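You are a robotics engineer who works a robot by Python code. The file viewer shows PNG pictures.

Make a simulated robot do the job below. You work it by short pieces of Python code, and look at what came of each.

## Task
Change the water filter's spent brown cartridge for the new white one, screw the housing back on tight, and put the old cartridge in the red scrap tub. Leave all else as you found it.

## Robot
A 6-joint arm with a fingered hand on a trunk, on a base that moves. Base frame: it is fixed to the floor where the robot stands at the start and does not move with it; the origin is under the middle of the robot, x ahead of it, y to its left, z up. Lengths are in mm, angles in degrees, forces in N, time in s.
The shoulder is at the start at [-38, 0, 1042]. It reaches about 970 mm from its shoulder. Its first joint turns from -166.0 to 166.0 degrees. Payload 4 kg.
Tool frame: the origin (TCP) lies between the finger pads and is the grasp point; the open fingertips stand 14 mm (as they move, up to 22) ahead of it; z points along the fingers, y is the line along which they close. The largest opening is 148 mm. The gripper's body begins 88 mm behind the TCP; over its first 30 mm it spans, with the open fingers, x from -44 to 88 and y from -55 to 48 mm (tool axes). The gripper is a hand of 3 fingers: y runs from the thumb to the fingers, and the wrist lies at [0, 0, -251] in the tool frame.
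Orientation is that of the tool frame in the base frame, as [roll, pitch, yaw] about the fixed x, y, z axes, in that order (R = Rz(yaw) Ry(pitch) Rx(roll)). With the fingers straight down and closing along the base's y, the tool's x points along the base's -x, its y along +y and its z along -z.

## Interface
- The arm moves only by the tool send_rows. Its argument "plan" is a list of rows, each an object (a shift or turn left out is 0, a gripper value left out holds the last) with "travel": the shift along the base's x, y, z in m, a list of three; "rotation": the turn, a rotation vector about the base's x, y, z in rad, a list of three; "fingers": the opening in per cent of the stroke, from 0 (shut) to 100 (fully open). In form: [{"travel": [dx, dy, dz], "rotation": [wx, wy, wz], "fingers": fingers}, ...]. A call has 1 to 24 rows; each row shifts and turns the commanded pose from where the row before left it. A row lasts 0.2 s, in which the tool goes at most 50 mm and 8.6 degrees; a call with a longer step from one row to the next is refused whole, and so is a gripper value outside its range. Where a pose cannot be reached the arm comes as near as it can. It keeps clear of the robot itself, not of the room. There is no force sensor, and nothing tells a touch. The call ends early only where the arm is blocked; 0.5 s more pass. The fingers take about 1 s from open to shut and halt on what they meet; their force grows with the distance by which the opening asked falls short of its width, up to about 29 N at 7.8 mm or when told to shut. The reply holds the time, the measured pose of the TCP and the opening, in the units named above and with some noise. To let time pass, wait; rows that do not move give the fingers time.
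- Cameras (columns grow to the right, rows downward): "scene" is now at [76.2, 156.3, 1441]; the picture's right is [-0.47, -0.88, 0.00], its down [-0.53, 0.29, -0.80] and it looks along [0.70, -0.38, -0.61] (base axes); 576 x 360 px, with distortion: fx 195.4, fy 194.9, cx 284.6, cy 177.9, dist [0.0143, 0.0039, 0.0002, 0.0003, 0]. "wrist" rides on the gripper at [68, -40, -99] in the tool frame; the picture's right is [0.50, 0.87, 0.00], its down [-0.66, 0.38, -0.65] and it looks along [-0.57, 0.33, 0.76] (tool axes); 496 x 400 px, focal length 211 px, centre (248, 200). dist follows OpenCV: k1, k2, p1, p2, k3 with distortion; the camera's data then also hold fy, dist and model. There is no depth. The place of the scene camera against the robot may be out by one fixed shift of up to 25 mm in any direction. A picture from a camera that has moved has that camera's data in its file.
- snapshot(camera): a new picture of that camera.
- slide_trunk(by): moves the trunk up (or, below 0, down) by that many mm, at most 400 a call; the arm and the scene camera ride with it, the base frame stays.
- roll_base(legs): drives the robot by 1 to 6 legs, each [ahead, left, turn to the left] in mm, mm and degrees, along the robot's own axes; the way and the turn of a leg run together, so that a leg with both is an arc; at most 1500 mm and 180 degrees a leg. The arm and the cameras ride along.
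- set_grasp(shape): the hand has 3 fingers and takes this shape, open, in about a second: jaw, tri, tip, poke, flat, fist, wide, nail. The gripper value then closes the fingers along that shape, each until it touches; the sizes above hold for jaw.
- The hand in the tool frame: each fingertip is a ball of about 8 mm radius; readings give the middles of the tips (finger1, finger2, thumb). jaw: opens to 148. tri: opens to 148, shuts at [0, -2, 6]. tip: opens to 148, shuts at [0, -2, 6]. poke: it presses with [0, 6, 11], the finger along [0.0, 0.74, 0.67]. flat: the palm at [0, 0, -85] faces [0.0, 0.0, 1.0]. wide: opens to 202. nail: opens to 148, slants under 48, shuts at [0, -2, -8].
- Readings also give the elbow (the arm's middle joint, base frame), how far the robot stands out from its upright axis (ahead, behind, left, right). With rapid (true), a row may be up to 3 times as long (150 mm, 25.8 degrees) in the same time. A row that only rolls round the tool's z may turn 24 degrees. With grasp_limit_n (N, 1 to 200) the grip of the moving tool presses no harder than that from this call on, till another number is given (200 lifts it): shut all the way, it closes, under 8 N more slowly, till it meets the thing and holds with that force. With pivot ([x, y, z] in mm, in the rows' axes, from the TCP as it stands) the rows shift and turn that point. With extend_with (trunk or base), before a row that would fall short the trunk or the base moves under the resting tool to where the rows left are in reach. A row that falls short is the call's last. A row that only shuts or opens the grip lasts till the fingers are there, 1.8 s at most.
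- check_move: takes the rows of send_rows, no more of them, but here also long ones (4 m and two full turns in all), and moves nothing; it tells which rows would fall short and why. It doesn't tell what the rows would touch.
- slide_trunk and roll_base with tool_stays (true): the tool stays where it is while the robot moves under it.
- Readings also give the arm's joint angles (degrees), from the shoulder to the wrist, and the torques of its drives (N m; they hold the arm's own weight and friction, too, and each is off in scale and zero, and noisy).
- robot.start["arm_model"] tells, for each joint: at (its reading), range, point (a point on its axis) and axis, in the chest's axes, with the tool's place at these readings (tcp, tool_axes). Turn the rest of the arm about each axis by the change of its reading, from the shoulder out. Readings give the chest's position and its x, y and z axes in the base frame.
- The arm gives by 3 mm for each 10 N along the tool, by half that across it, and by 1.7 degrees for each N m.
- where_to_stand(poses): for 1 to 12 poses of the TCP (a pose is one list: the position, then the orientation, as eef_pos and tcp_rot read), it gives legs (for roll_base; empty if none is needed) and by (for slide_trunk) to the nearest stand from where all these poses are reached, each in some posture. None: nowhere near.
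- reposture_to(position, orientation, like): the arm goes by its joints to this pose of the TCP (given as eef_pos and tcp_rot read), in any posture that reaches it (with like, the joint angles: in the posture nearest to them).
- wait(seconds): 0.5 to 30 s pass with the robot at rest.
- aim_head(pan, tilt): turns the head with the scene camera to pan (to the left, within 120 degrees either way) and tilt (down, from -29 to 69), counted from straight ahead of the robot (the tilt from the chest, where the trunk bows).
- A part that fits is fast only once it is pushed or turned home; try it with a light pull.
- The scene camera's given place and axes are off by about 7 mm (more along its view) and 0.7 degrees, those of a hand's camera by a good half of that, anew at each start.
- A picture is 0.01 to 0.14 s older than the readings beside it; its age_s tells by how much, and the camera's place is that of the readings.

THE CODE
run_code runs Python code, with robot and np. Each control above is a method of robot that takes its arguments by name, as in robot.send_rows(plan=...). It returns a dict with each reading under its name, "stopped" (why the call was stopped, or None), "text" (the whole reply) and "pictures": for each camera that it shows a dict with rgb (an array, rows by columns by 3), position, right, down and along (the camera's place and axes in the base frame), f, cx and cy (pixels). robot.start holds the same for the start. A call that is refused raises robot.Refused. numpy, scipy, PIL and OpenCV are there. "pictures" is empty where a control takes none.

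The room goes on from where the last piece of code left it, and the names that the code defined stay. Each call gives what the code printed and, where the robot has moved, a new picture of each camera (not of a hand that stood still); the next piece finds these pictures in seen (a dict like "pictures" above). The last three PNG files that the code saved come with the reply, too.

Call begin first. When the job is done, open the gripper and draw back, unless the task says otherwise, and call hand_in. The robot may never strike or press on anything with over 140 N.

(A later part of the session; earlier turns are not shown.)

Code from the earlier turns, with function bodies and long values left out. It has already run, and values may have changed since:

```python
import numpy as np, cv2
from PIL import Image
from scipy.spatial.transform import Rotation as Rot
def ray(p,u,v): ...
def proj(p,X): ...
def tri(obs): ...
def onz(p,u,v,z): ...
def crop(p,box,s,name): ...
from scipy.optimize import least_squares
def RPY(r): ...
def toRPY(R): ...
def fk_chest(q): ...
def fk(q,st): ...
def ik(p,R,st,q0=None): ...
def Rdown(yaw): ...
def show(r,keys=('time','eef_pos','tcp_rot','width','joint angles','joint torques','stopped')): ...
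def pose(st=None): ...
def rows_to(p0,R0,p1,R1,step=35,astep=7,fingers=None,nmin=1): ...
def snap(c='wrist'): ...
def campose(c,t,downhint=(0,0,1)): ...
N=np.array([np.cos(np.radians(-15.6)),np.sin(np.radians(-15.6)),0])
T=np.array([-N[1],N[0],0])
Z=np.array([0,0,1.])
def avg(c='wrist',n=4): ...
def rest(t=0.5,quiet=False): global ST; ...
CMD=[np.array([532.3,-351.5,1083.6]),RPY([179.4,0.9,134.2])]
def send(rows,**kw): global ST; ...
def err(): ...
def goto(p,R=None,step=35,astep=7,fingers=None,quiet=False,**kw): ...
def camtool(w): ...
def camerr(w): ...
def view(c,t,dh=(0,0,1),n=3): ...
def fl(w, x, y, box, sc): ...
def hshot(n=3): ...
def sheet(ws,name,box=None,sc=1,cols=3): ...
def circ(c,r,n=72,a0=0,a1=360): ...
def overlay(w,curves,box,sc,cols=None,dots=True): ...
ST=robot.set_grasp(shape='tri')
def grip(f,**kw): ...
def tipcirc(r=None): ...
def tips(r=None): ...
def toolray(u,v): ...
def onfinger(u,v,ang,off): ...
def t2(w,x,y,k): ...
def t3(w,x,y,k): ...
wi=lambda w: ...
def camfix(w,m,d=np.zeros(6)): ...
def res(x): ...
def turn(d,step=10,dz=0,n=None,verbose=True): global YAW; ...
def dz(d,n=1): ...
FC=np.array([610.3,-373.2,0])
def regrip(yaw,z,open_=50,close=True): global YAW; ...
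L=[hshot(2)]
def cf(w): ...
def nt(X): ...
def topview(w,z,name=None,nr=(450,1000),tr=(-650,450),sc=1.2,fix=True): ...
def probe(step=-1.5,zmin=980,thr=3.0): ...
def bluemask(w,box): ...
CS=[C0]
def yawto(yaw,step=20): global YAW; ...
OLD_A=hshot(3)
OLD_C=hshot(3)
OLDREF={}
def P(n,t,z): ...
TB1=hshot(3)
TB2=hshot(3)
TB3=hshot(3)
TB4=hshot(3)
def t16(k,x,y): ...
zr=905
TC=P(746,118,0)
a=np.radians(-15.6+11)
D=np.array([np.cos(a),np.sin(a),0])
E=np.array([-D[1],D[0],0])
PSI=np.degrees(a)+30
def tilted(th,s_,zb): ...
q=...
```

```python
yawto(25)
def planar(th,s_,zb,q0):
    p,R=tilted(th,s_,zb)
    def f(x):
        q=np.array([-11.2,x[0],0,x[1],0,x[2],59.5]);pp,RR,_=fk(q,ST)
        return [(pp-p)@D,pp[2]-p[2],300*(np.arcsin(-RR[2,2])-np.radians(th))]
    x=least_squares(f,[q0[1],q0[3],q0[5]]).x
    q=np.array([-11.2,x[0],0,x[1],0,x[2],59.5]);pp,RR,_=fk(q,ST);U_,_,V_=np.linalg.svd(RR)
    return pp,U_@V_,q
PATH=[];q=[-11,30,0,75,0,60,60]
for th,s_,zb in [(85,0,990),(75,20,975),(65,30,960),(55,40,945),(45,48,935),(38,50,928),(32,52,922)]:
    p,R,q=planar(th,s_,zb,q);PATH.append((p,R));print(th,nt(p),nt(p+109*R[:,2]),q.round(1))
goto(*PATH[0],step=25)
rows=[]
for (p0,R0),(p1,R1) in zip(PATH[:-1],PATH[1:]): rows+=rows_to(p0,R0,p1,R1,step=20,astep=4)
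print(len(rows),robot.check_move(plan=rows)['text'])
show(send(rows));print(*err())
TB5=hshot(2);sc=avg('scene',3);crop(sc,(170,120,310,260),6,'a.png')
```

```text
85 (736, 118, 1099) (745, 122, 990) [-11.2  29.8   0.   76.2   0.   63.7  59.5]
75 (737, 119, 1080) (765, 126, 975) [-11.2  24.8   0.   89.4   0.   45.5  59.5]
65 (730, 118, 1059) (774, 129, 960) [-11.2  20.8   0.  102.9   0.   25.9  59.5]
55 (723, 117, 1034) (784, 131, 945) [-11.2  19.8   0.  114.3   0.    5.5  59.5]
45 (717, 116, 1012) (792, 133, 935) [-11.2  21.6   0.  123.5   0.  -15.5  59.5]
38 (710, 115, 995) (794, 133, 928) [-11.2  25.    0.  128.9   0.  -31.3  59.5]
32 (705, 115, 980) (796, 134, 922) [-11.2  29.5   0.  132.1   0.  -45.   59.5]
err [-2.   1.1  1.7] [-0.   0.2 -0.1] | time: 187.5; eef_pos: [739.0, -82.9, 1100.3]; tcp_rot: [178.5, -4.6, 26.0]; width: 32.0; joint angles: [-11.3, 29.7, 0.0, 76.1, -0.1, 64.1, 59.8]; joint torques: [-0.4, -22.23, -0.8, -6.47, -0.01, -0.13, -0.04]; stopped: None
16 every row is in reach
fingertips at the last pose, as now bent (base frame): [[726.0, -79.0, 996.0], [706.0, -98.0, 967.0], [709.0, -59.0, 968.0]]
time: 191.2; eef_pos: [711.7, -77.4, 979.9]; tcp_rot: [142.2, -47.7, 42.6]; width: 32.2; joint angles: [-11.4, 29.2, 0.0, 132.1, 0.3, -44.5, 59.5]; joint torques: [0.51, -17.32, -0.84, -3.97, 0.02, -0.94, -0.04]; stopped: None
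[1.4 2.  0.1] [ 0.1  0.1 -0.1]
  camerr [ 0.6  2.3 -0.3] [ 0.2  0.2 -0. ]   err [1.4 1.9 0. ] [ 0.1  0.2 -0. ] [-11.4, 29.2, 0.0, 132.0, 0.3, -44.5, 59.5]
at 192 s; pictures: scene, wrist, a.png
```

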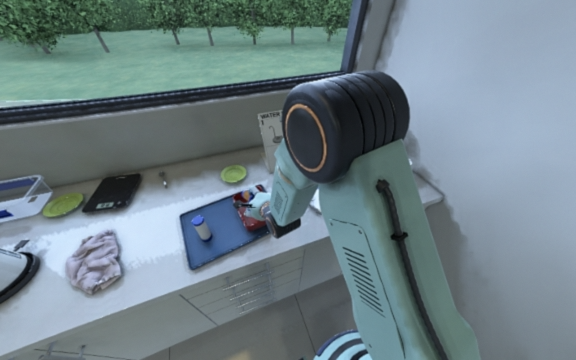

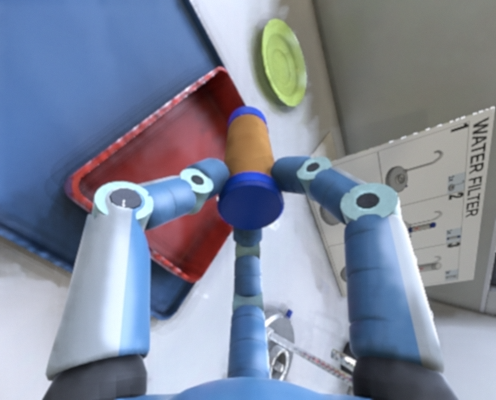

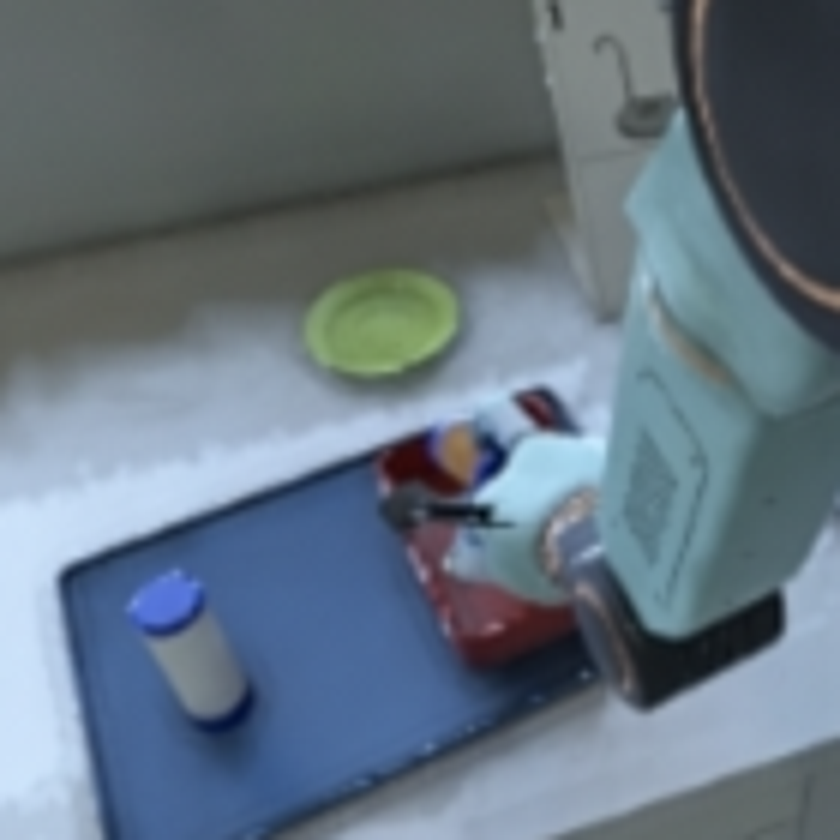

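```python
for nm,o in dict(nearR=[t16(0,372,118),t16(2,294,767),t16(3,1062,836),(cf(TB5),195,280)],nearL=[t16(1,1140,118),t16(2,438,737),(cf(TB5),69,183)]).items():
    X,e=tri(o);print(nm,nt(X),e)
for z in (888,895,902):print(z,nt(onz(cf(TB5),222,69,z)),nt(onz(*t16(1,1380,160),z)))
p,R,q=planar(32,52,882,q);goto(p,R,step=10)
TB6=hshot(2)
b6=ST['joint torques'][5]
for i in range(7):
    dz(-2)
    if ST['joint torques'][5]-b6>0.25: print('touch');break
```

```text
nearR (671, 44, 893) [2.0, 2.0, 1.9, 1.5]
nearL (653, 165, 885) [1.4, 1.3, 0.8]
888 (830, 192, 888) (847, 61, 888)
895 (822, 191, 895) (844, 64, 895)
902 (814, 190, 902) (841, 67, 902)
err [-1.2  0.9 -0.1] [ 0.1  0.2 -0. ] | time: 193.2; eef_pos: [709.2, -77.7, 939.7]; tcp_rot: [142.3, -47.7, 42.6]; width: 32.1; joint angles: [-11.5, 36.1, 0.0, 130.9, 0.3, -50.2, 59.5]; joint torques: [0.01, -19.53, -0.74, -3.35, 0.0, -0.96, 0.0]; stopped: None
  camerr [-0.7  2.5 -0.2] [ 0.2  0.3 -0.1]   err [-1.2  1.   0.1] [ 0.1  0.2 -0. ] [-11.5, 36.0, 0.0, 130.9, 0.3, -50.1, 59.5]
z 937.8 meas 936.8 err [-0.4  0.5 -1. ] [ 0.1  0.2 -0. ] w 31.8 tq [-0.26, -18.78, -0.65, -3.39, 0.0, -1.0, -0.05] tipc [0.5 1.1] 5.1
z 935.8 meas 935.2 err [ 0.2  1.5 -0.6] [ 0.1  0.1 -0.1] w 31.8 tq [0.37, -18.24, -0.66, -3.09, -0.01, -0.96, 0.0] tipc [0.5 1.1] 5.1
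z 933.8 meas 932.6 err [-1.9  1.8 -1.2] [0.1 0.  0. ] w 31.8 tq [-0.14, -17.53, -0.68, -2.46, 0.08, -0.7, 0.05] tipc [0.4 1.1] 5.2
touch
at 196 s; pictures: scene, wrist
```

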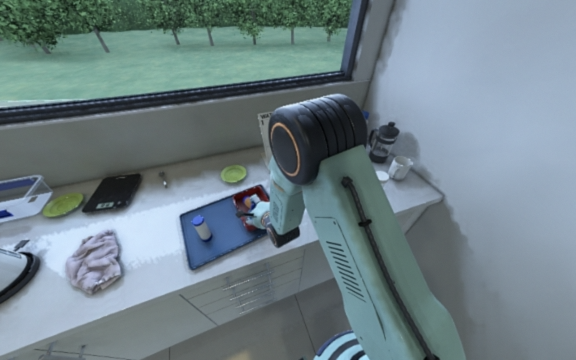

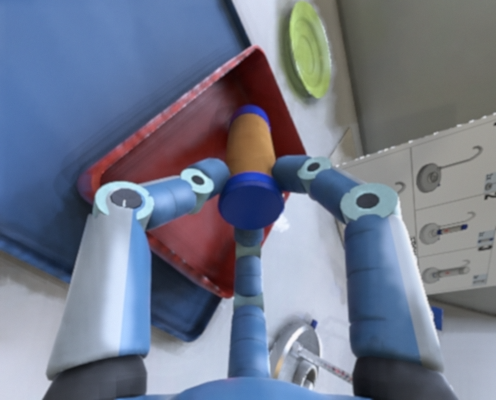

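```python
send([{'fingers':f} for f in (21,23,25,27,29,31,34,38,42)]);rest(1);tips()
TB7=hshot(2)
goto(*PATH[-1],step=15)
rows=[]
RP=PATH[::-1]
for (p0,R0),(p1,R1) in zip(RP[:-1],RP[1:]): rows+=rows_to(p0,R0,p1,R1,step=20,astep=4)
show(send(rows));YAW=26
TB8=hshot(2)
sheet([TB7,TB8],'a.png',None,1.5,2)
```

```text
time: 199.9; eef_pos: [708.7, -76.8, 932.4]; tcp_rot: [142.2, -47.8, 42.7]; width: 62.9; joint angles: [-11.4, 37.1, 0.0, 130.7, 0.2, -51.2, 59.6]; joint torques: [-0.02, -18.16, -0.67, -2.79, 0.0, -0.71, -0.04]; stopped: None
width 62.9 tips [[34.0, 18.6, 5.9], [-33.2, 19.5, 5.8], [0.5, -38.8, 5.7]] centre [ 0.1 -0.1] rad 38.7 base off [0.  0.2]
  camerr [-0.1  0.8 -0.8] [ 0.2  0.2 -0. ]   err [-1.7  1.8 -1.4] [0.2 0.  0. ] [-11.4, 37.1, 0.0, 130.7, 0.2, -51.2, 59.6]
err [0.  1.7 0. ] [0.1 0.1 0. ] | time: 201.7; eef_pos: [710.3, -77.7, 979.8]; tcp_rot: [142.2, -47.7, 42.7]; width: 62.9; joint angles: [-11.4, 29.3, 0.0, 132.3, 0.3, -45.0, 59.5]; joint torques: [0.04, -17.41, -0.64, -3.27, -0.03, -0.62, 0.01]; stopped: None
time: 205.3; eef_pos: [740.7, -82.9, 1097.5]; tcp_rot: [178.3, -4.8, 26.0]; width: 62.9; joint angles: [-11.3, 29.6, 0.0, 76.5, -0.1, 63.5, 59.8]; joint torques: [-0.24, -20.39, -0.76, -6.61, 0.07, -0.05, 0.01]; stopped: None
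  camerr [0.8 0.9 0.3] [-0.1 -0.1 -0.2]   err [-0.1  1.1 -0.9] [-0.1 -0.1 -0.1] [-11.3, 29.6, 0.0, 76.5, -0.1, 63.5, 59.8]
at 206 s; pictures: scene, wrist, a.png
```

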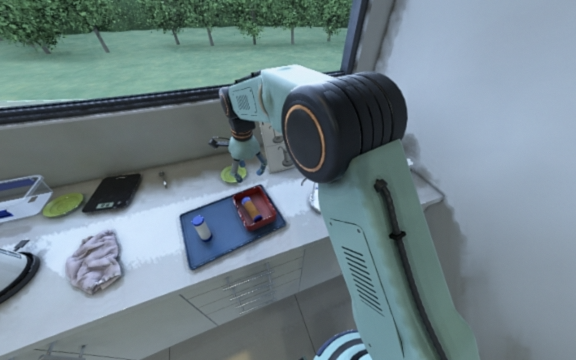

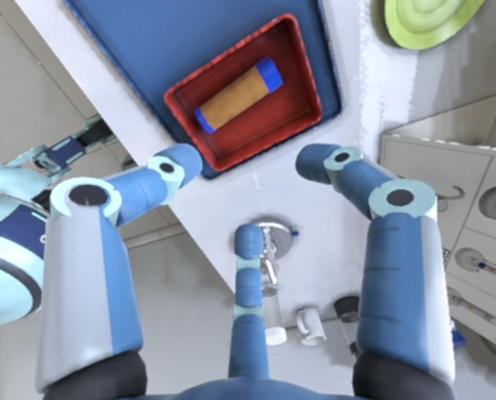

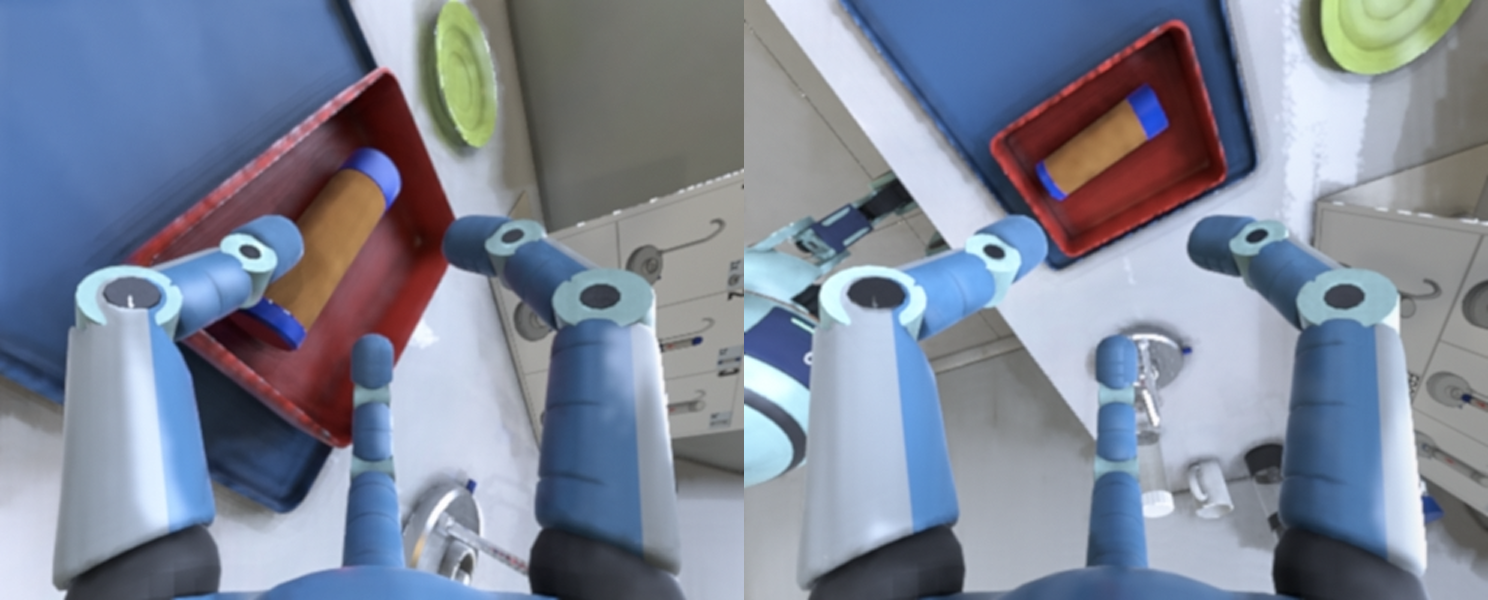

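```python
grip(70)
NC=np.array([744,122.2,0])
goto(P(640,250,1090),Rdown(26));YAW=26;yawto(134)
w=view(NC-215*N+1060*Z,NC+935*Z);YAW=toRPY(CMD[1])[2]
crop(w['rgb'][::-1,::-1],(170,110,330,310),5,'a.png')
crop(TB8,(180,40,300,150),7,'b.png')
```

```text
width 100.8 tips [[51.5, 30.3, 6.2], [-50.7, 30.2, 6.4], [0.2, -59.9, 6.1]] centre [ 0.4 -0.3] rad 59.6 base off [0.2 0.5]
err [-4.8  1.5  1.2] [ 0.  -0.1 -0.1] | time: 208.2; eef_pos: [678.9, 70.2, 1091.2]; tcp_rot: [180.0, -0.1, 25.9]; width: 100.9; joint angles: [-27.9, 25.8, 0.0, 85.1, -2.9, 64.2, 77.6]; joint torques: [-0.21, -20.02, -0.85, -6.04, 0.07, 0.0, -0.06]; stopped: None
[640. 152. 992.] [170.  16. 133.] [-43.   25.2   0.  109.4 -33.2  31.3   9.6] 0.0
err [-1.4  0.9 -0.5] [-0.1  0.2  0.1] | time: 211.3; eef_pos: [638.6, 152.5, 991.7]; tcp_rot: [170.5, 16.4, 133.1]; width: 100.9; joint angles: [-43.2, 25.2, 0.0, 109.2, -32.8, 31.8, 9.2]; joint torques: [-0.32, -17.19, -0.65, -5.34, -0.1, -0.2, -0.06]; stopped: None
  camerr [-1.2  2.1 -1.1] [-0.   0.3  0. ]   err [-1.6  0.4 -0.8] [-0.   0.4  0. ]
at 212 s; pictures: scene, wrist, a.png, b.png
```

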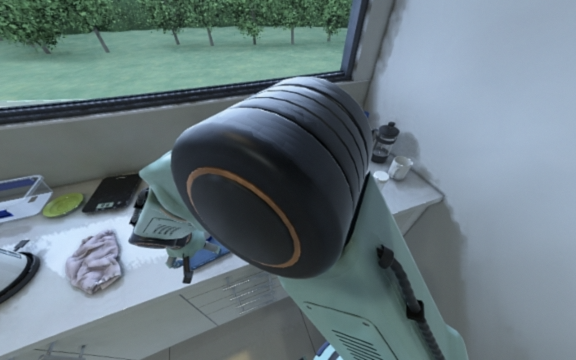

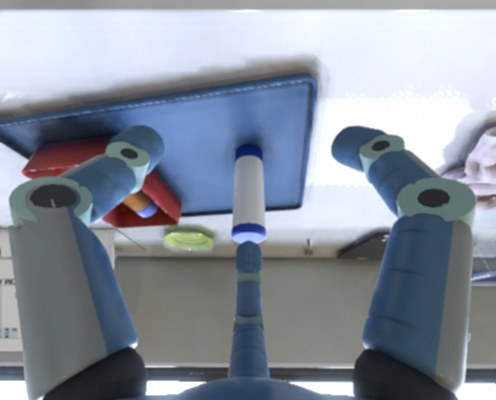

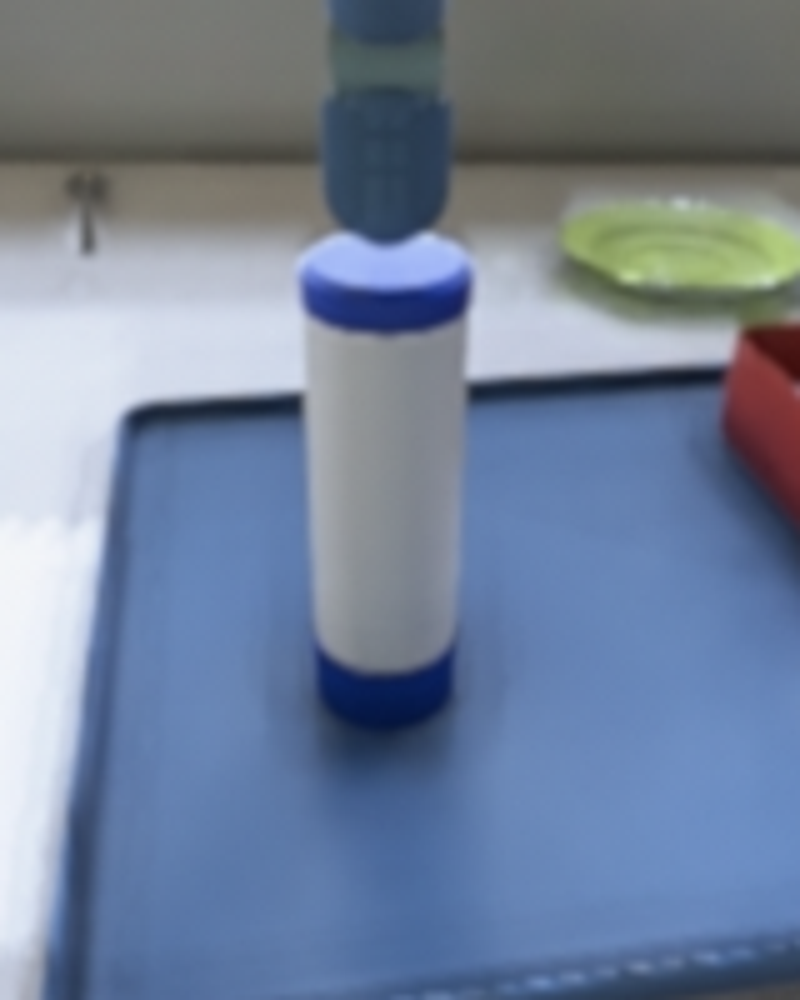

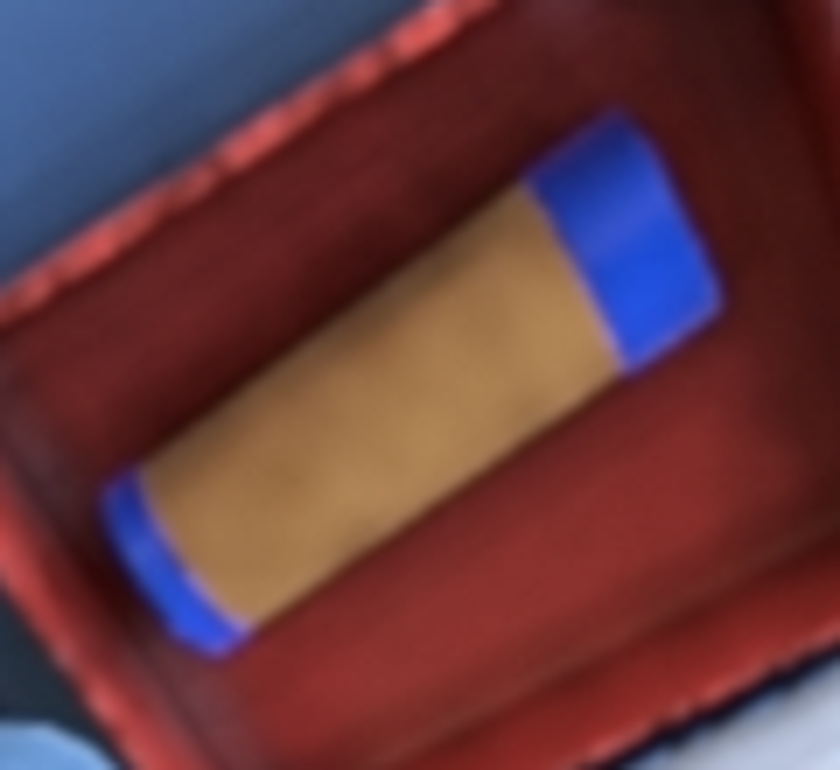

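```python
VN=w
goto(CMD[0]+70*Z,step=25,quiet=True)
goto(NC+[0.5,-1.2,0]+1040*Z,Rdown(145),step=25);YAW=145
grip(60)
NS=[hshot(3)]
for yaw in (25,-55):
    yawto(yaw);NS.append(hshot(3))
def blob(w,seed,thr=70):
    im=cv2.resize(w['rgb'],None,fx=4,fy=4,interpolation=cv2.INTER_CUBIC).astype(float)
    b=im[...,2]-im[...,1]
    v=b[int(seed[1]*4),int(seed[0]*4)]
    m=(b>thr).astype(np.uint8)
    n,lab=cv2.connectedComponents(m);k=lab[int(seed[1]*4),int(seed[0]*4)]
    ys,xs=np.nonzero(lab==k)
    f=lambda x:round((x+.5)/4-.5,2)
    return dict(l=f(xs.min()),r=f(xs.max()),t=f(ys.min()),b=f(ys.max()),cu=f(xs.mean()),cv=f(ys.mean()))
for w in CS+NS: print(blob(w,(248,143),55))
sheet(CS+NS,'a.png',(205,65,295,175),4,3)
```

```text
err [0.  2.4 1.1] [-0.1  0.4  0.1] | time: 214.2; eef_pos: [744.5, 123.4, 1041.1]; tcp_rot: [-179.7, -0.3, 145.1]; width: 100.9; joint angles: [-31.2, 41.0, 0.0, 66.8, -3.2, 67.9, -38.4]; joint torques: [-0.51, -23.89, -0.47, -5.75, -0.03, -0.02, 0.03]; stopped: None
width 80.3 tips [[41.0, 23.4, 6.6], [-40.3, 24.4, 5.9], [1.3, -49.4, 6.0]] centre [ 0.  -1.5] rad 47.9 base off [-0.9 -1.2]
  camerr [-0.8  2.7  1.3] [-0.4  0.1 -0. ]   err [-0.4  2.2  1.2] [-0.2  0.2 -0. ] [-31.2, 40.8, 0.0, 67.1, -3.3, 67.6, -38.3]
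  camerr [-0.2  2.4 -1.2] [ 0.1  0.3 -0.1]   err [-0.7  1.4  0.2] [ 0.   0.2 -0. ] [-31.2, 40.7, 0.0, 67.5, -3.1, 67.3, 81.7]
  camerr [-1.3  1.6 -0.2] [ 0.2 -0.1 -0.3]   err [-0.5  1.2  0.6] [ 0.  -0.2 -0.1] [-31.1, 40.5, 0.0, 67.8, -3.1, 66.9, 161.8]
{'l': np.float64(225.88), 'r': np.float64(271.38), 't': np.float64(119.12), 'b': np.float64(163.12), 'cu': np.float64(248.33), 'cv': np.float64(141.24)}
{'l': np.float64(226.62), 'r': np.float64(271.88), 't': np.float64(119.62), 'b': np.float64(165.12), 'cu': np.float64(249.14), 'cv': np.float64(142.64)}
{'l': np.float64(224.88), 'r': np.float64(270.62), 't': np.float64(119.62), 'b': np.float64(164.88), 'cu': np.float64(247.65), 'cv': np.float64(142.42)}
{'l': np.float64(225.12), 'r': np.float64(297.88), 't': np.float64(100.62), 'b': np.float64(169.12), 'cu': np.float64(256.82), 'cv': np.float64(142.8)}
{'l': np.float64(206.88), 'r': np.float64(339.88), 't': np.float64(-0.38), 'b': np.float64(191.88), 'cu': np.float64(275.7), 'cv': np.float64(90.2)}
{'l': np.float64(220.38), 'r': np.float64(270.12), 't': np.float64(119.62), 'b': np.float64(166.62), 'cu': np.float64(245.29), 'cv': np.float64(143.09)}
at 220 s; pictures: scene, wrist, a.png
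```

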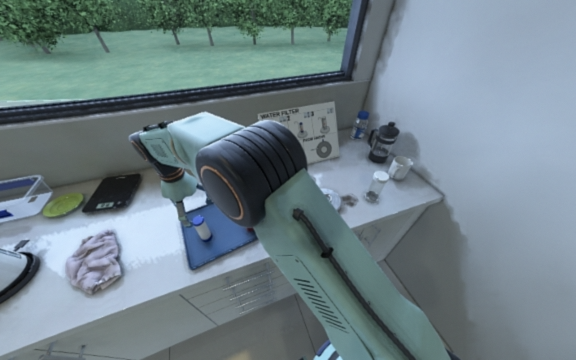

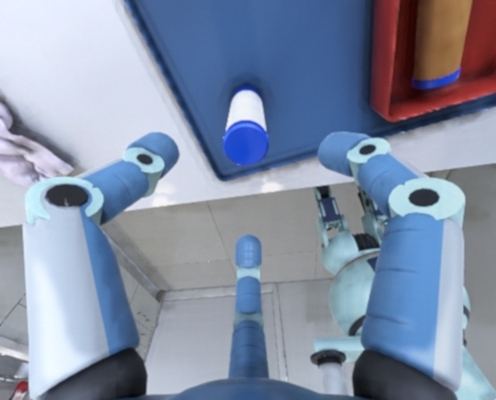

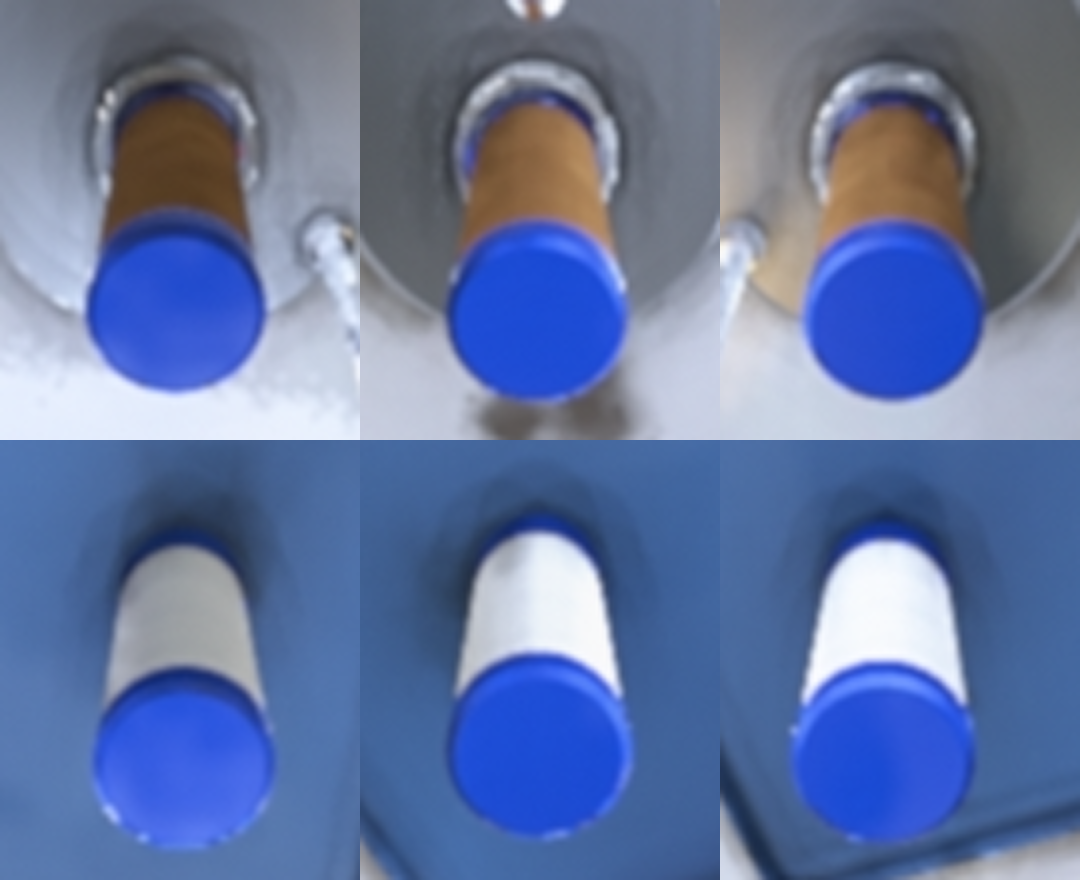

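```python
NCc=np.array([746.7,122.7,0])
yawto(25);grip(42)
goto(NCc+997.5*Z,Rdown(25),step=15,quiet=True)
goto(NCc+967.5*Z,Rdown(25),step=10);NEW_A=hshot(3)
def grid(w,box,sc,step=10):
    im=cv2.resize(w['rgb'][box[1]:box[3],box[0]:box[2]],None,fx=sc,fy=sc,interpolation=cv2.INTER_CUBIC).copy()
    for u in range(-(-box[0]//step)*step,box[2],step):
        for v in range(-(-box[1]//step)*step,box[3],step):
            cv2.circle(im,(int((u-box[0]+.5)*sc),int((v-box[1]+.5)*sc)),1,(255,0,0),-1)
    return im
sheet([grid(w,(200,90,300,240),6) for w in (OLD_A,NEW_A)],'a.png',cols=2)
print(blob(OLD_A,(248,205),75),blob(NEW_A,(248,205),75))
```

```text
width 60.8 tips [[32.9, 18.5, 6.1], [-34.5, 19.0, 5.4], [0.1, -39.0, 5.4]] centre [-0.9 -0.3] rad 38.7 base off [-1.  -0.1]
err [0.9 2.8 0.3] [-0.  -0.1 -0.1] | time: 224.3; eef_pos: [747.6, 125.5, 967.8]; tcp_rot: [179.9, -0.1, 24.9]; width: 61.2; joint angles: [-31.1, 45.8, 0.0, 70.3, -3.4, 59.1, 82.1]; joint torques: [-0.74, -25.08, -0.82, -5.99, 0.04, -0.12, -0.07]; stopped: None
  camerr [1.  3.5 0.4] [ 0.  0. -0.]   err [0.7 2.8 0.5] [-0.  -0.1 -0.1] [-31.1, 45.8, 0.0, 70.4, -3.4, 59.1, 82.1]
{'l': np.float64(218.12), 'r': np.float64(281.88), 't': np.float64(170.88), 'b': np.float64(228.62), 'cu': np.float64(249.8), 'cv': np.float64(199.98)} {'l': np.float64(216.88), 'r': np.float64(281.38), 't': np.float64(173.12), 'b': np.float64(229.88), 'cu': np.float64(248.58), 'cv': np.float64(201.86)}
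at 225 s; pictures: scene, wrist, a.png
```

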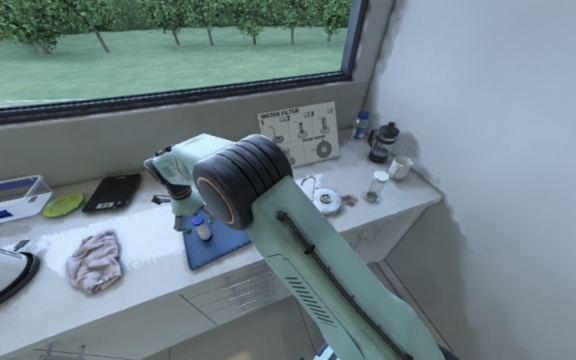

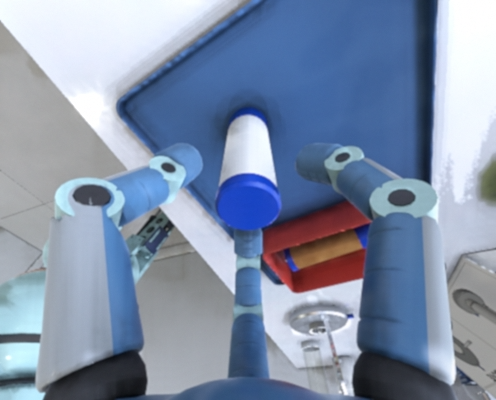

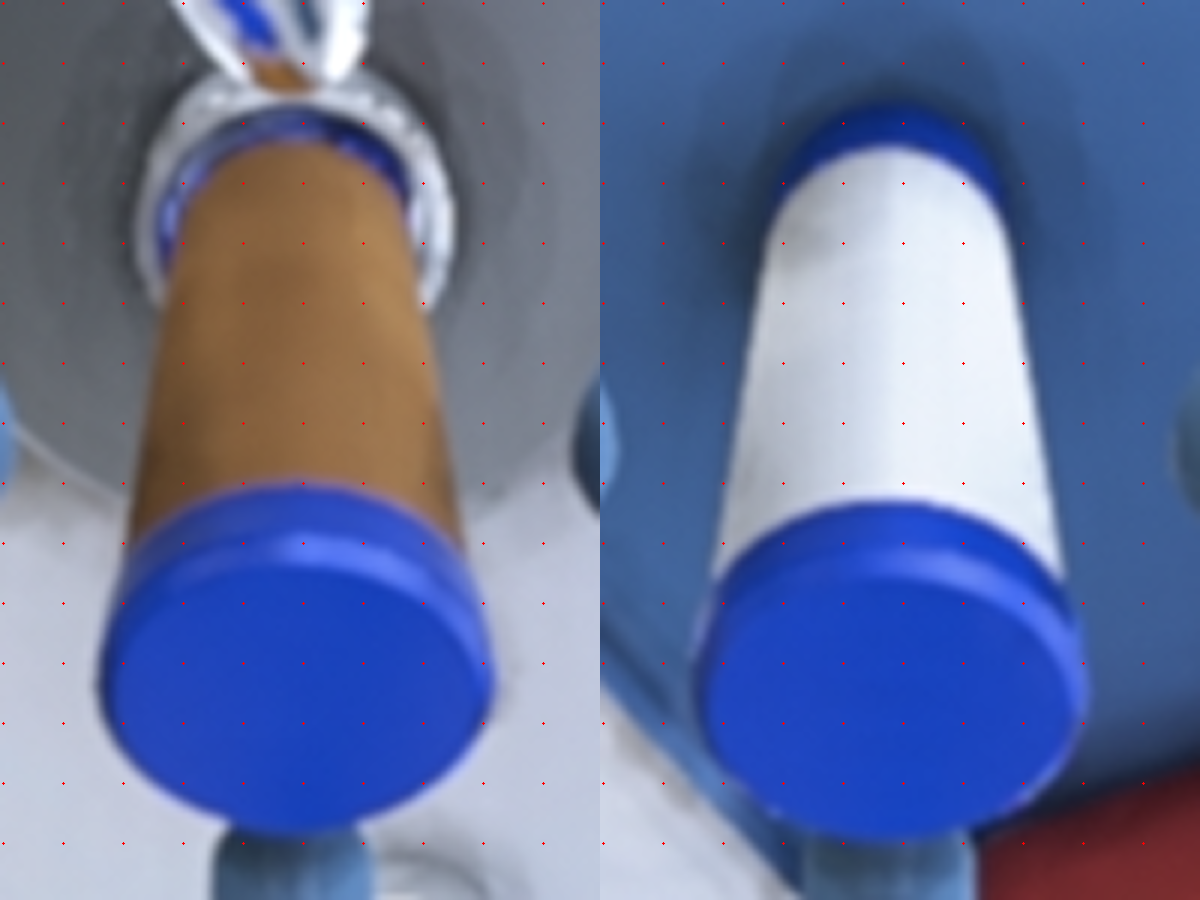

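```python
send([{'fingers':f} for f in (36,31,27)])
grip(0,grasp_limit_n=4);NEW_B=hshot(2)
grip(0,grasp_limit_n=200);NEW_C=hshot(2)
dz(3);dz(10,2)
goto(NCc+1060*Z,step=20);NEW_D=hshot(3)
sheet([grid(w,(200,90,300,240),4) for w in (NEW_B,NEW_C,NEW_D,OLDREF[1165])],'a.png',cols=4)
for w in (NEW_D,OLDREF[1165]):print(blob(w,(248,205),75))
```

```text
width 40.3 tips [[20.8, 12.1, 3.7], [-20.9, 12.0, 4.2], [-0.2, -27.1, 4.4]] centre [-0. -2.] rad 25.1 base off [-0.8  1.8]
  camerr [1.  3.5 0.3] [ 0.  0. -0.]   err [0.6 2.8 0.5] [ 0.  -0.1 -0.1] [-31.1, 45.8, 0.0, 70.4, -3.3, 59.1, 82.1]
width 37.8 tips [[20.3, 11.0, 3.4], [-18.4, 10.9, 3.9], [0.7, -25.0, 4.5]] centre [ 1.  -1.8] rad 23.2 base off [0.1 2.1]
  camerr [ 1.1  3.5 -0.1] [ 0.  0. -0.]   err [0.7 2.8 0. ] [-0.  -0.1 -0.1] [-31.1, 45.8, 0.0, 70.4, -3.4, 59.1, 82.1]
z 970.5 meas 970.2 err [ 0.3  2.  -0.3] [-0.  -0.1 -0.1] w 37.7 tq [-0.88, -25.06, -0.73, -6.38, 0.08, -0.04, -0.04] tipc [ 1.  -1.6] 3.7
z 980.5 meas 981.1 err [-0.8  1.8  0.6] [-0.  -0.1 -0.1] w 37.7 tq [-1.07, -24.19, -0.63, -6.14, 0.08, -0.04, -0.08] tipc [ 1.  -1.6] 3.7
err [-1.3  3.   0.2] [-0.  -0.1 -0.1] | time: 231.0; eef_pos: [745.4, 125.7, 1060.2]; tcp_rot: [179.9, -0.1, 24.9]; width: 38.1; joint angles: [-31.5, 39.8, 0.0, 65.6, -3.1, 69.8, 81.9]; joint torques: [-1.47, -23.66, -1.12, -6.79, 0.04, -0.02, -0.01]; stopped: None
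  camerr [-1.4  2.1  0.5] [-0.  0. -0.]   err [-1.3  2.6  1.2] [-0.  -0.1 -0.1] [-31.5, 39.9, 0.0, 65.6, -3.1, 69.8, 81.9]
{'l': np.float64(215.12), 'r': np.float64(280.38), 't': np.float64(168.12), 'b': np.float64(227.38), 'cu': np.float64(248.15), 'cv': np.float64(198.32)}
{'l': np.float64(218.38), 'r': np.float64(282.12), 't': np.float64(172.12), 'b': np.float64(230.12), 'cu': np.float64(250.08), 'cv': np.float64(201.58)}
at 231 s; pictures: scene, wrist, a.png
```

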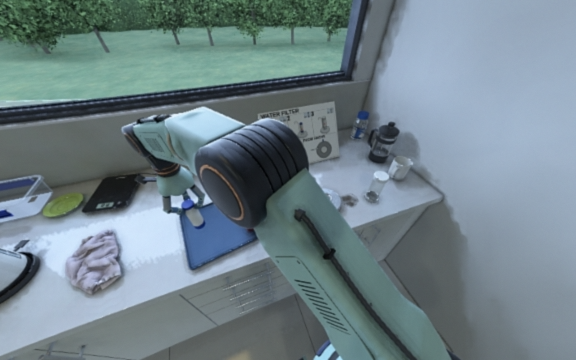

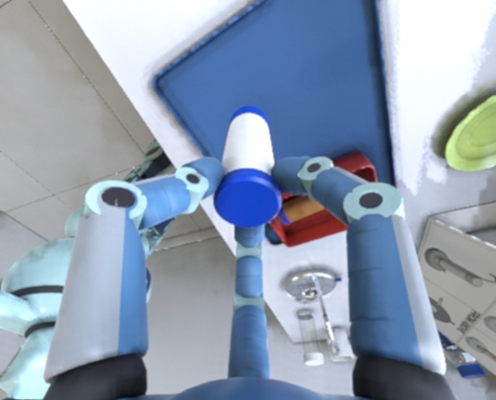

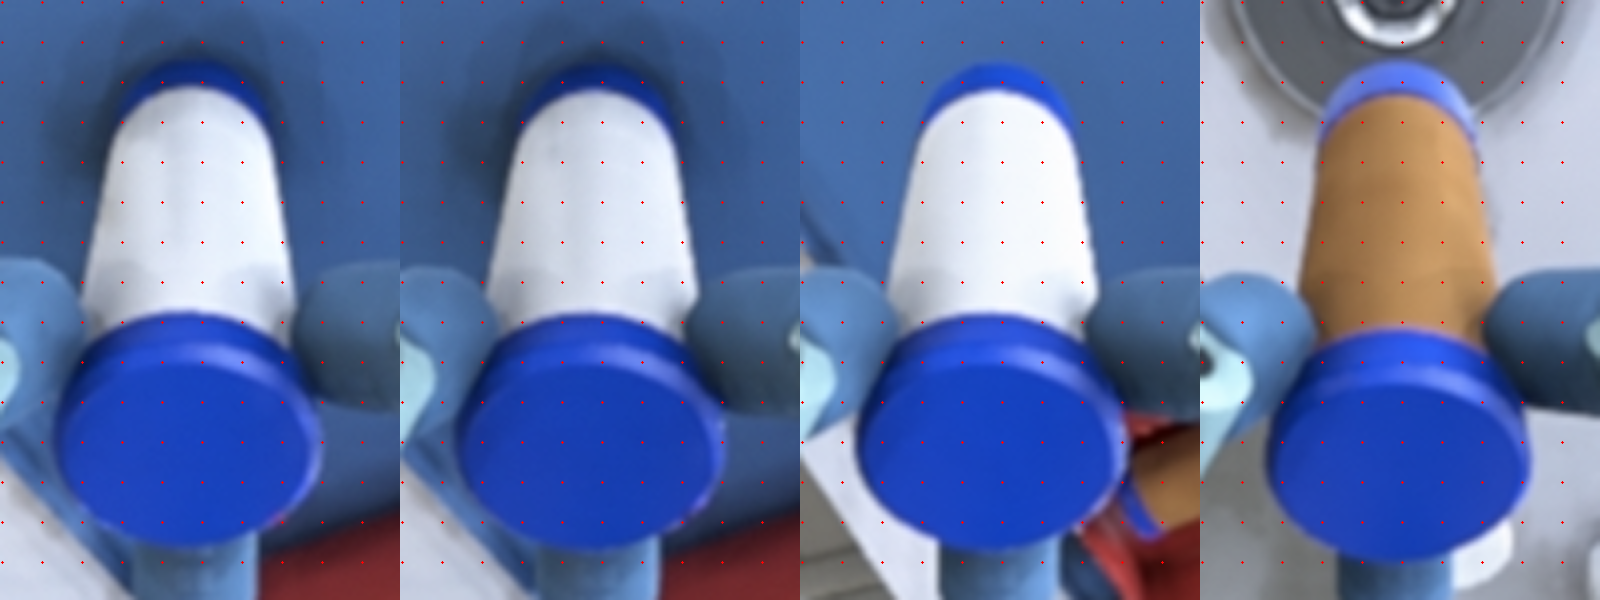

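```python
goto(P(660,250,1160),step=25,quiet=True)
goto(P(660,-60,1165),step=35,quiet=True)
goto(FC+1165*Z,Rdown(25),step=25)
a_=np.array([-1.4,2.2,115.]);a_/=np.linalg.norm(a_)
Rc=Rot.align_vectors([[0,0,1]],[a_])[0].as_matrix()
RI=Rdown(25)@Rc
b_old=np.array([0,0.8,109]);b_new=b_old+[0.4,-0.3,-1]
def ins(z,off=(0,0)): return FC+np.r_[off,z]+Rdown(25)@b_old-RI@b_new
print(ins(1040),toRPY(RI))
goto(ins(1040),RI,step=20);N1=hshot(3)
goto(ins(1015),RI,step=10);N2=hshot(3)
sheet([grid(w,(212,75,288,145),8) for w in (OLDREF[1040],N1,OLDREF[1015],N2)],'a.png',cols=2)
```

```text
err [-0.8 -0.4 -0.4] [ 0.1 -0.   0. ] | time: 236.9; eef_pos: [609.5, -373.6, 1164.6]; tcp_rot: [-179.9, -0.1, 25.0]; width: 37.9; joint angles: [20.9, 27.0, 0.0, 70.1, 2.1, 77.8, 28.1]; joint torques: [0.79, -21.73, -0.65, -6.75, -0.06, -0.11, 0.01]; stopped: None
[ 609.74590564 -376.06853023 1038.97693955] [-178.90404051   -0.6973518    24.99333021]
err [-1.3  0.8  1.1] [-0.1  0.   0. ] | time: 238.6; eef_pos: [608.4, -375.3, 1040.1]; tcp_rot: [-179.0, -0.6, 25.0]; width: 37.8; joint angles: [21.0, 32.8, 0.0, 81.2, 3.4, 61.5, 26.9]; joint torques: [1.29, -21.59, -1.07, -6.69, 0.08, -0.12, -0.04]; stopped: None
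  camerr [-0.3  1.1  1. ] [-0.2  0.3 -0.1]   err [-1.3  0.8  1.2] [-0.1  0.   0. ] [21.0, 32.8, 0.0, 81.2, 3.4, 61.5, 26.9]
err [-0.4  2.  -0.1] [-0.1  0.   0. ] | time: 240.1; eef_pos: [609.3, -374.1, 1013.9]; tcp_rot: [-179.0, -0.6, 25.0]; width: 38.0; joint angles: [20.9, 34.4, 0.0, 82.9, 3.5, 58.2, 26.7]; joint torques: [0.94, -22.63, -0.86, -6.13, 0.14, -0.05, 0.01]; stopped: None
  camerr [-1.6  0.3  1.1] [-0.1  0.1 -0. ]   err [-0.5  1.9  0.1] [-0.1  0.   0. ] [20.9, 34.4, 0.0, 82.9, 3.5, 58.1, 26.7]
at 241 s; pictures: scene, wrist, a.png
```

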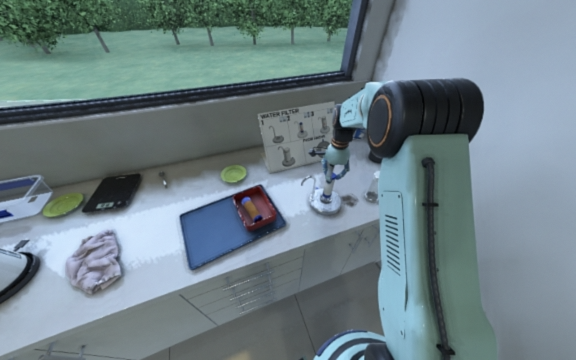

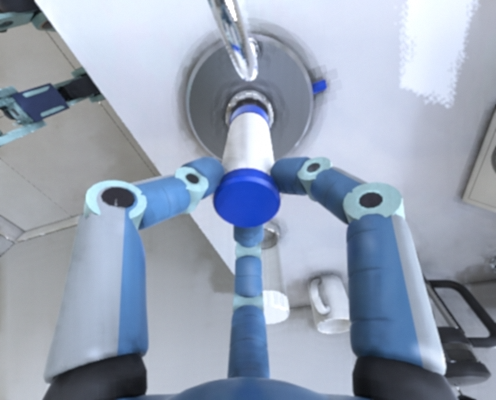

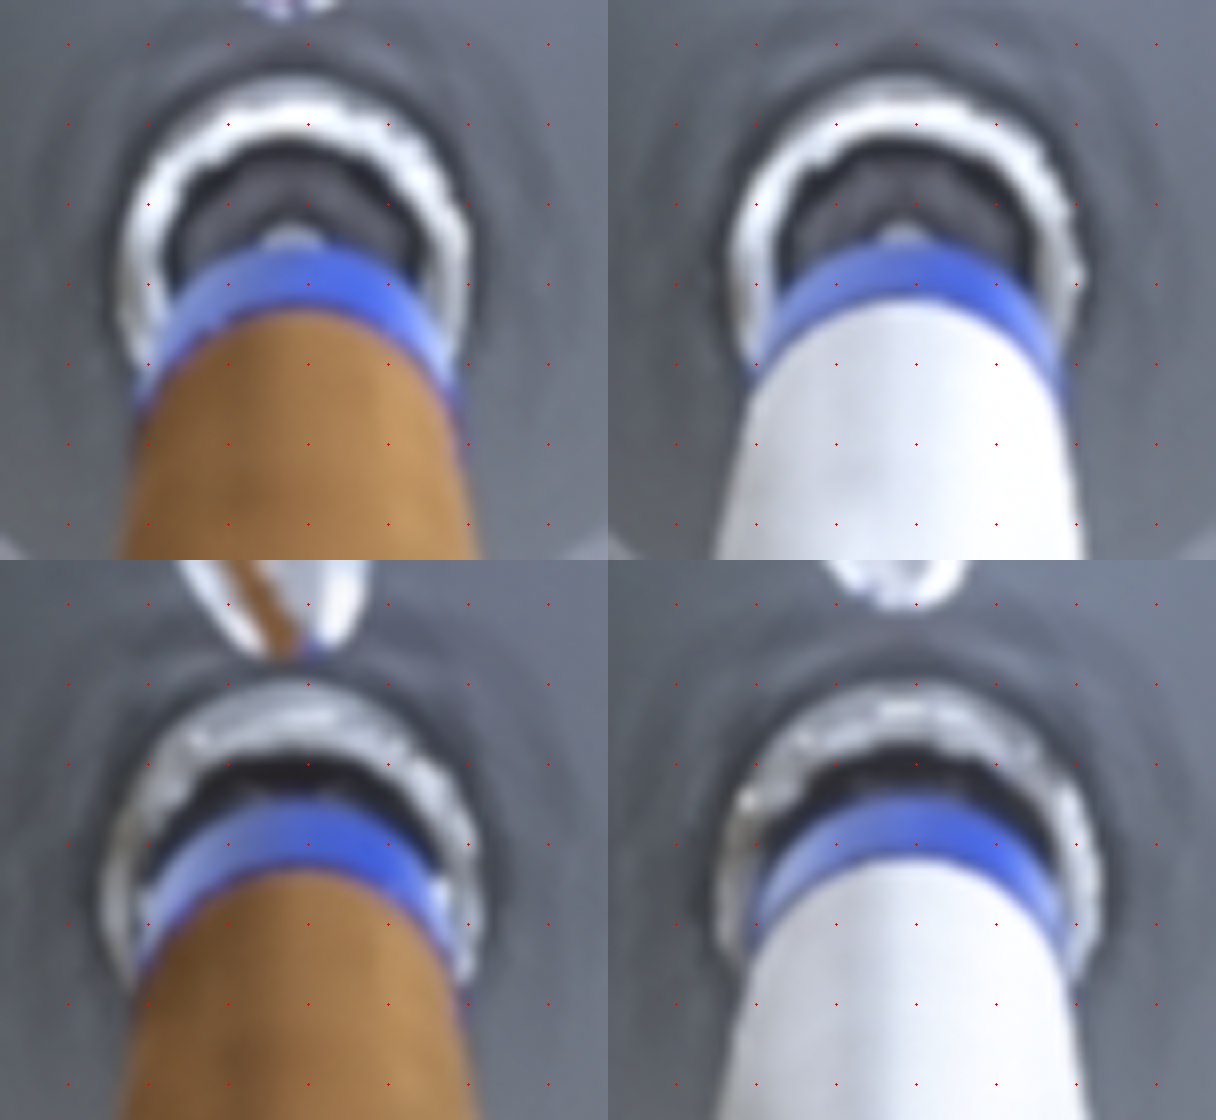

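```python
b2=ST['joint torques'][1]
for d in [-4,-3,-3,-3,-3,-3,-3,-3,-2,-2,-1.5,-1.5,-1.5,-1.5]:
    dz(d)
    if ST['joint torques'][1]-b2>5: print('contact');break
N3=hshot(3)
sheet([grid(w,(200,90,300,240),6) for w in (OLD_C,N3)],'a.png',cols=2)
```

```text
z 1010.0 meas 1010.0 err [-1.3  1.2  0. ] [-0.1  0.   0. ] w 37.4 tq [1.13, -21.95, -1.11, -6.61, 0.09, -0.03, -0.05] tipc [ 1.3 -1.6] 4.3
z 1007.0 meas 1008.0 err [-0.2  0.6  1. ] [-0.1  0.   0. ] w 37.4 tq [1.45, -22.49, -0.91, -6.21, 0.05, -0.06, 0.0] tipc [ 1.3 -1.6] 4.3
z 1004.0 meas 1004.9 err [-0.   0.3  0.9] [-0.1  0.   0. ] w 37.4 tq [1.02, -22.26, -0.55, -6.2, 0.04, -0.04, -0.08] tipc [ 1.3 -1.6] 4.3
z 1001.0 meas 1001.3 err [-1.4  1.6  0.3] [-0.1  0.   0. ] w 37.4 tq [1.1, -22.91, -0.45, -6.07, 0.08, -0.13, -0.08] tipc [ 1.3 -1.6] 4.3
z 998.0 meas 998.3 err [-0.9  1.1  0.3] [-0.1  0.   0. ] w 37.5 tq [1.19, -22.42, -0.64, -6.22, 0.14, -0.06, -0.09] tipc [ 1.3 -1.6] 4.3
z 995.0 meas 996.6 err [-0.6  2.4  1.6] [-0.1  0.   0. ] w 37.4 tq [1.27, -22.64, -0.65, -6.28, 0.06, -0.08, -0.03] tipc [ 0.9 -0.7] 3.7
z 992.0 meas 991.9 err [-0.   0.2 -0.1] [-0.1  0.   0. ] w 37.9 tq [0.95, -22.68, -0.83, -6.11, 0.04, -0.12, -0.03] tipc [ 1.2 -0.9] 4.0
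z 989.0 meas 990.4 err [-0.8  0.9  1.4] [-0.1  0.   0. ] w 37.9 tq [0.97, -22.69, -0.88, -5.97, 0.1, -0.14, -0.09] tipc [ 1.2 -0.9] 4.0
z 987.0 meas 987.2 err [-1.2  1.3  0.2] [-0.1  0.   0. ] w 37.9 tq [1.18, -23.06, -0.8, -5.85, 0.03, -0.08, -0.07] tipc [ 1.2 -0.9] 4.0
z 985.0 meas 986.1 err [-1.5  1.3  1.1] [-0.1  0.   0. ] w 37.9 tq [1.19, -22.74, -1.01, -6.14, 0.06, -0.11, -0.04] tipc [ 1.2 -0.9] 4.0
z 983.5 meas 985.1 err [-0.   1.4  1.6] [-0.1  0.   0. ] w 37.9 tq [1.0, -21.65, -1.05, -5.68, 0.04, -0.07, -0.01] tipc [ 1.2 -0.9] 4.0
z 982.0 meas 985.0 err [-0.   1.5  3. ] [-0.1  0.   0. ] w 37.9 tq [1.38, -20.06, -0.81, -5.47, -0.04, 0.07, -0.05] tipc [ 1.2 -0.9] 4.0
z 980.5 meas 984.7 err [0.2 1.5 4.2] [-0.2  0.   0. ] w 37.9 tq [1.13, -17.61, -0.74, -4.31, -0.09, 0.15, -0.05] tipc [ 1.2 -0.9] 4.0
contact
  camerr [-1.1  1.4  2.7] [-0.2  0.2 -0. ]   err [0.2 1.5 4.2] [-0.2  0.   0. ] [20.8, 36.9, 0.0, 84.0, 3.6, 54.6, 26.6]
at 249 s; pictures: scene, wrist, a.png
```

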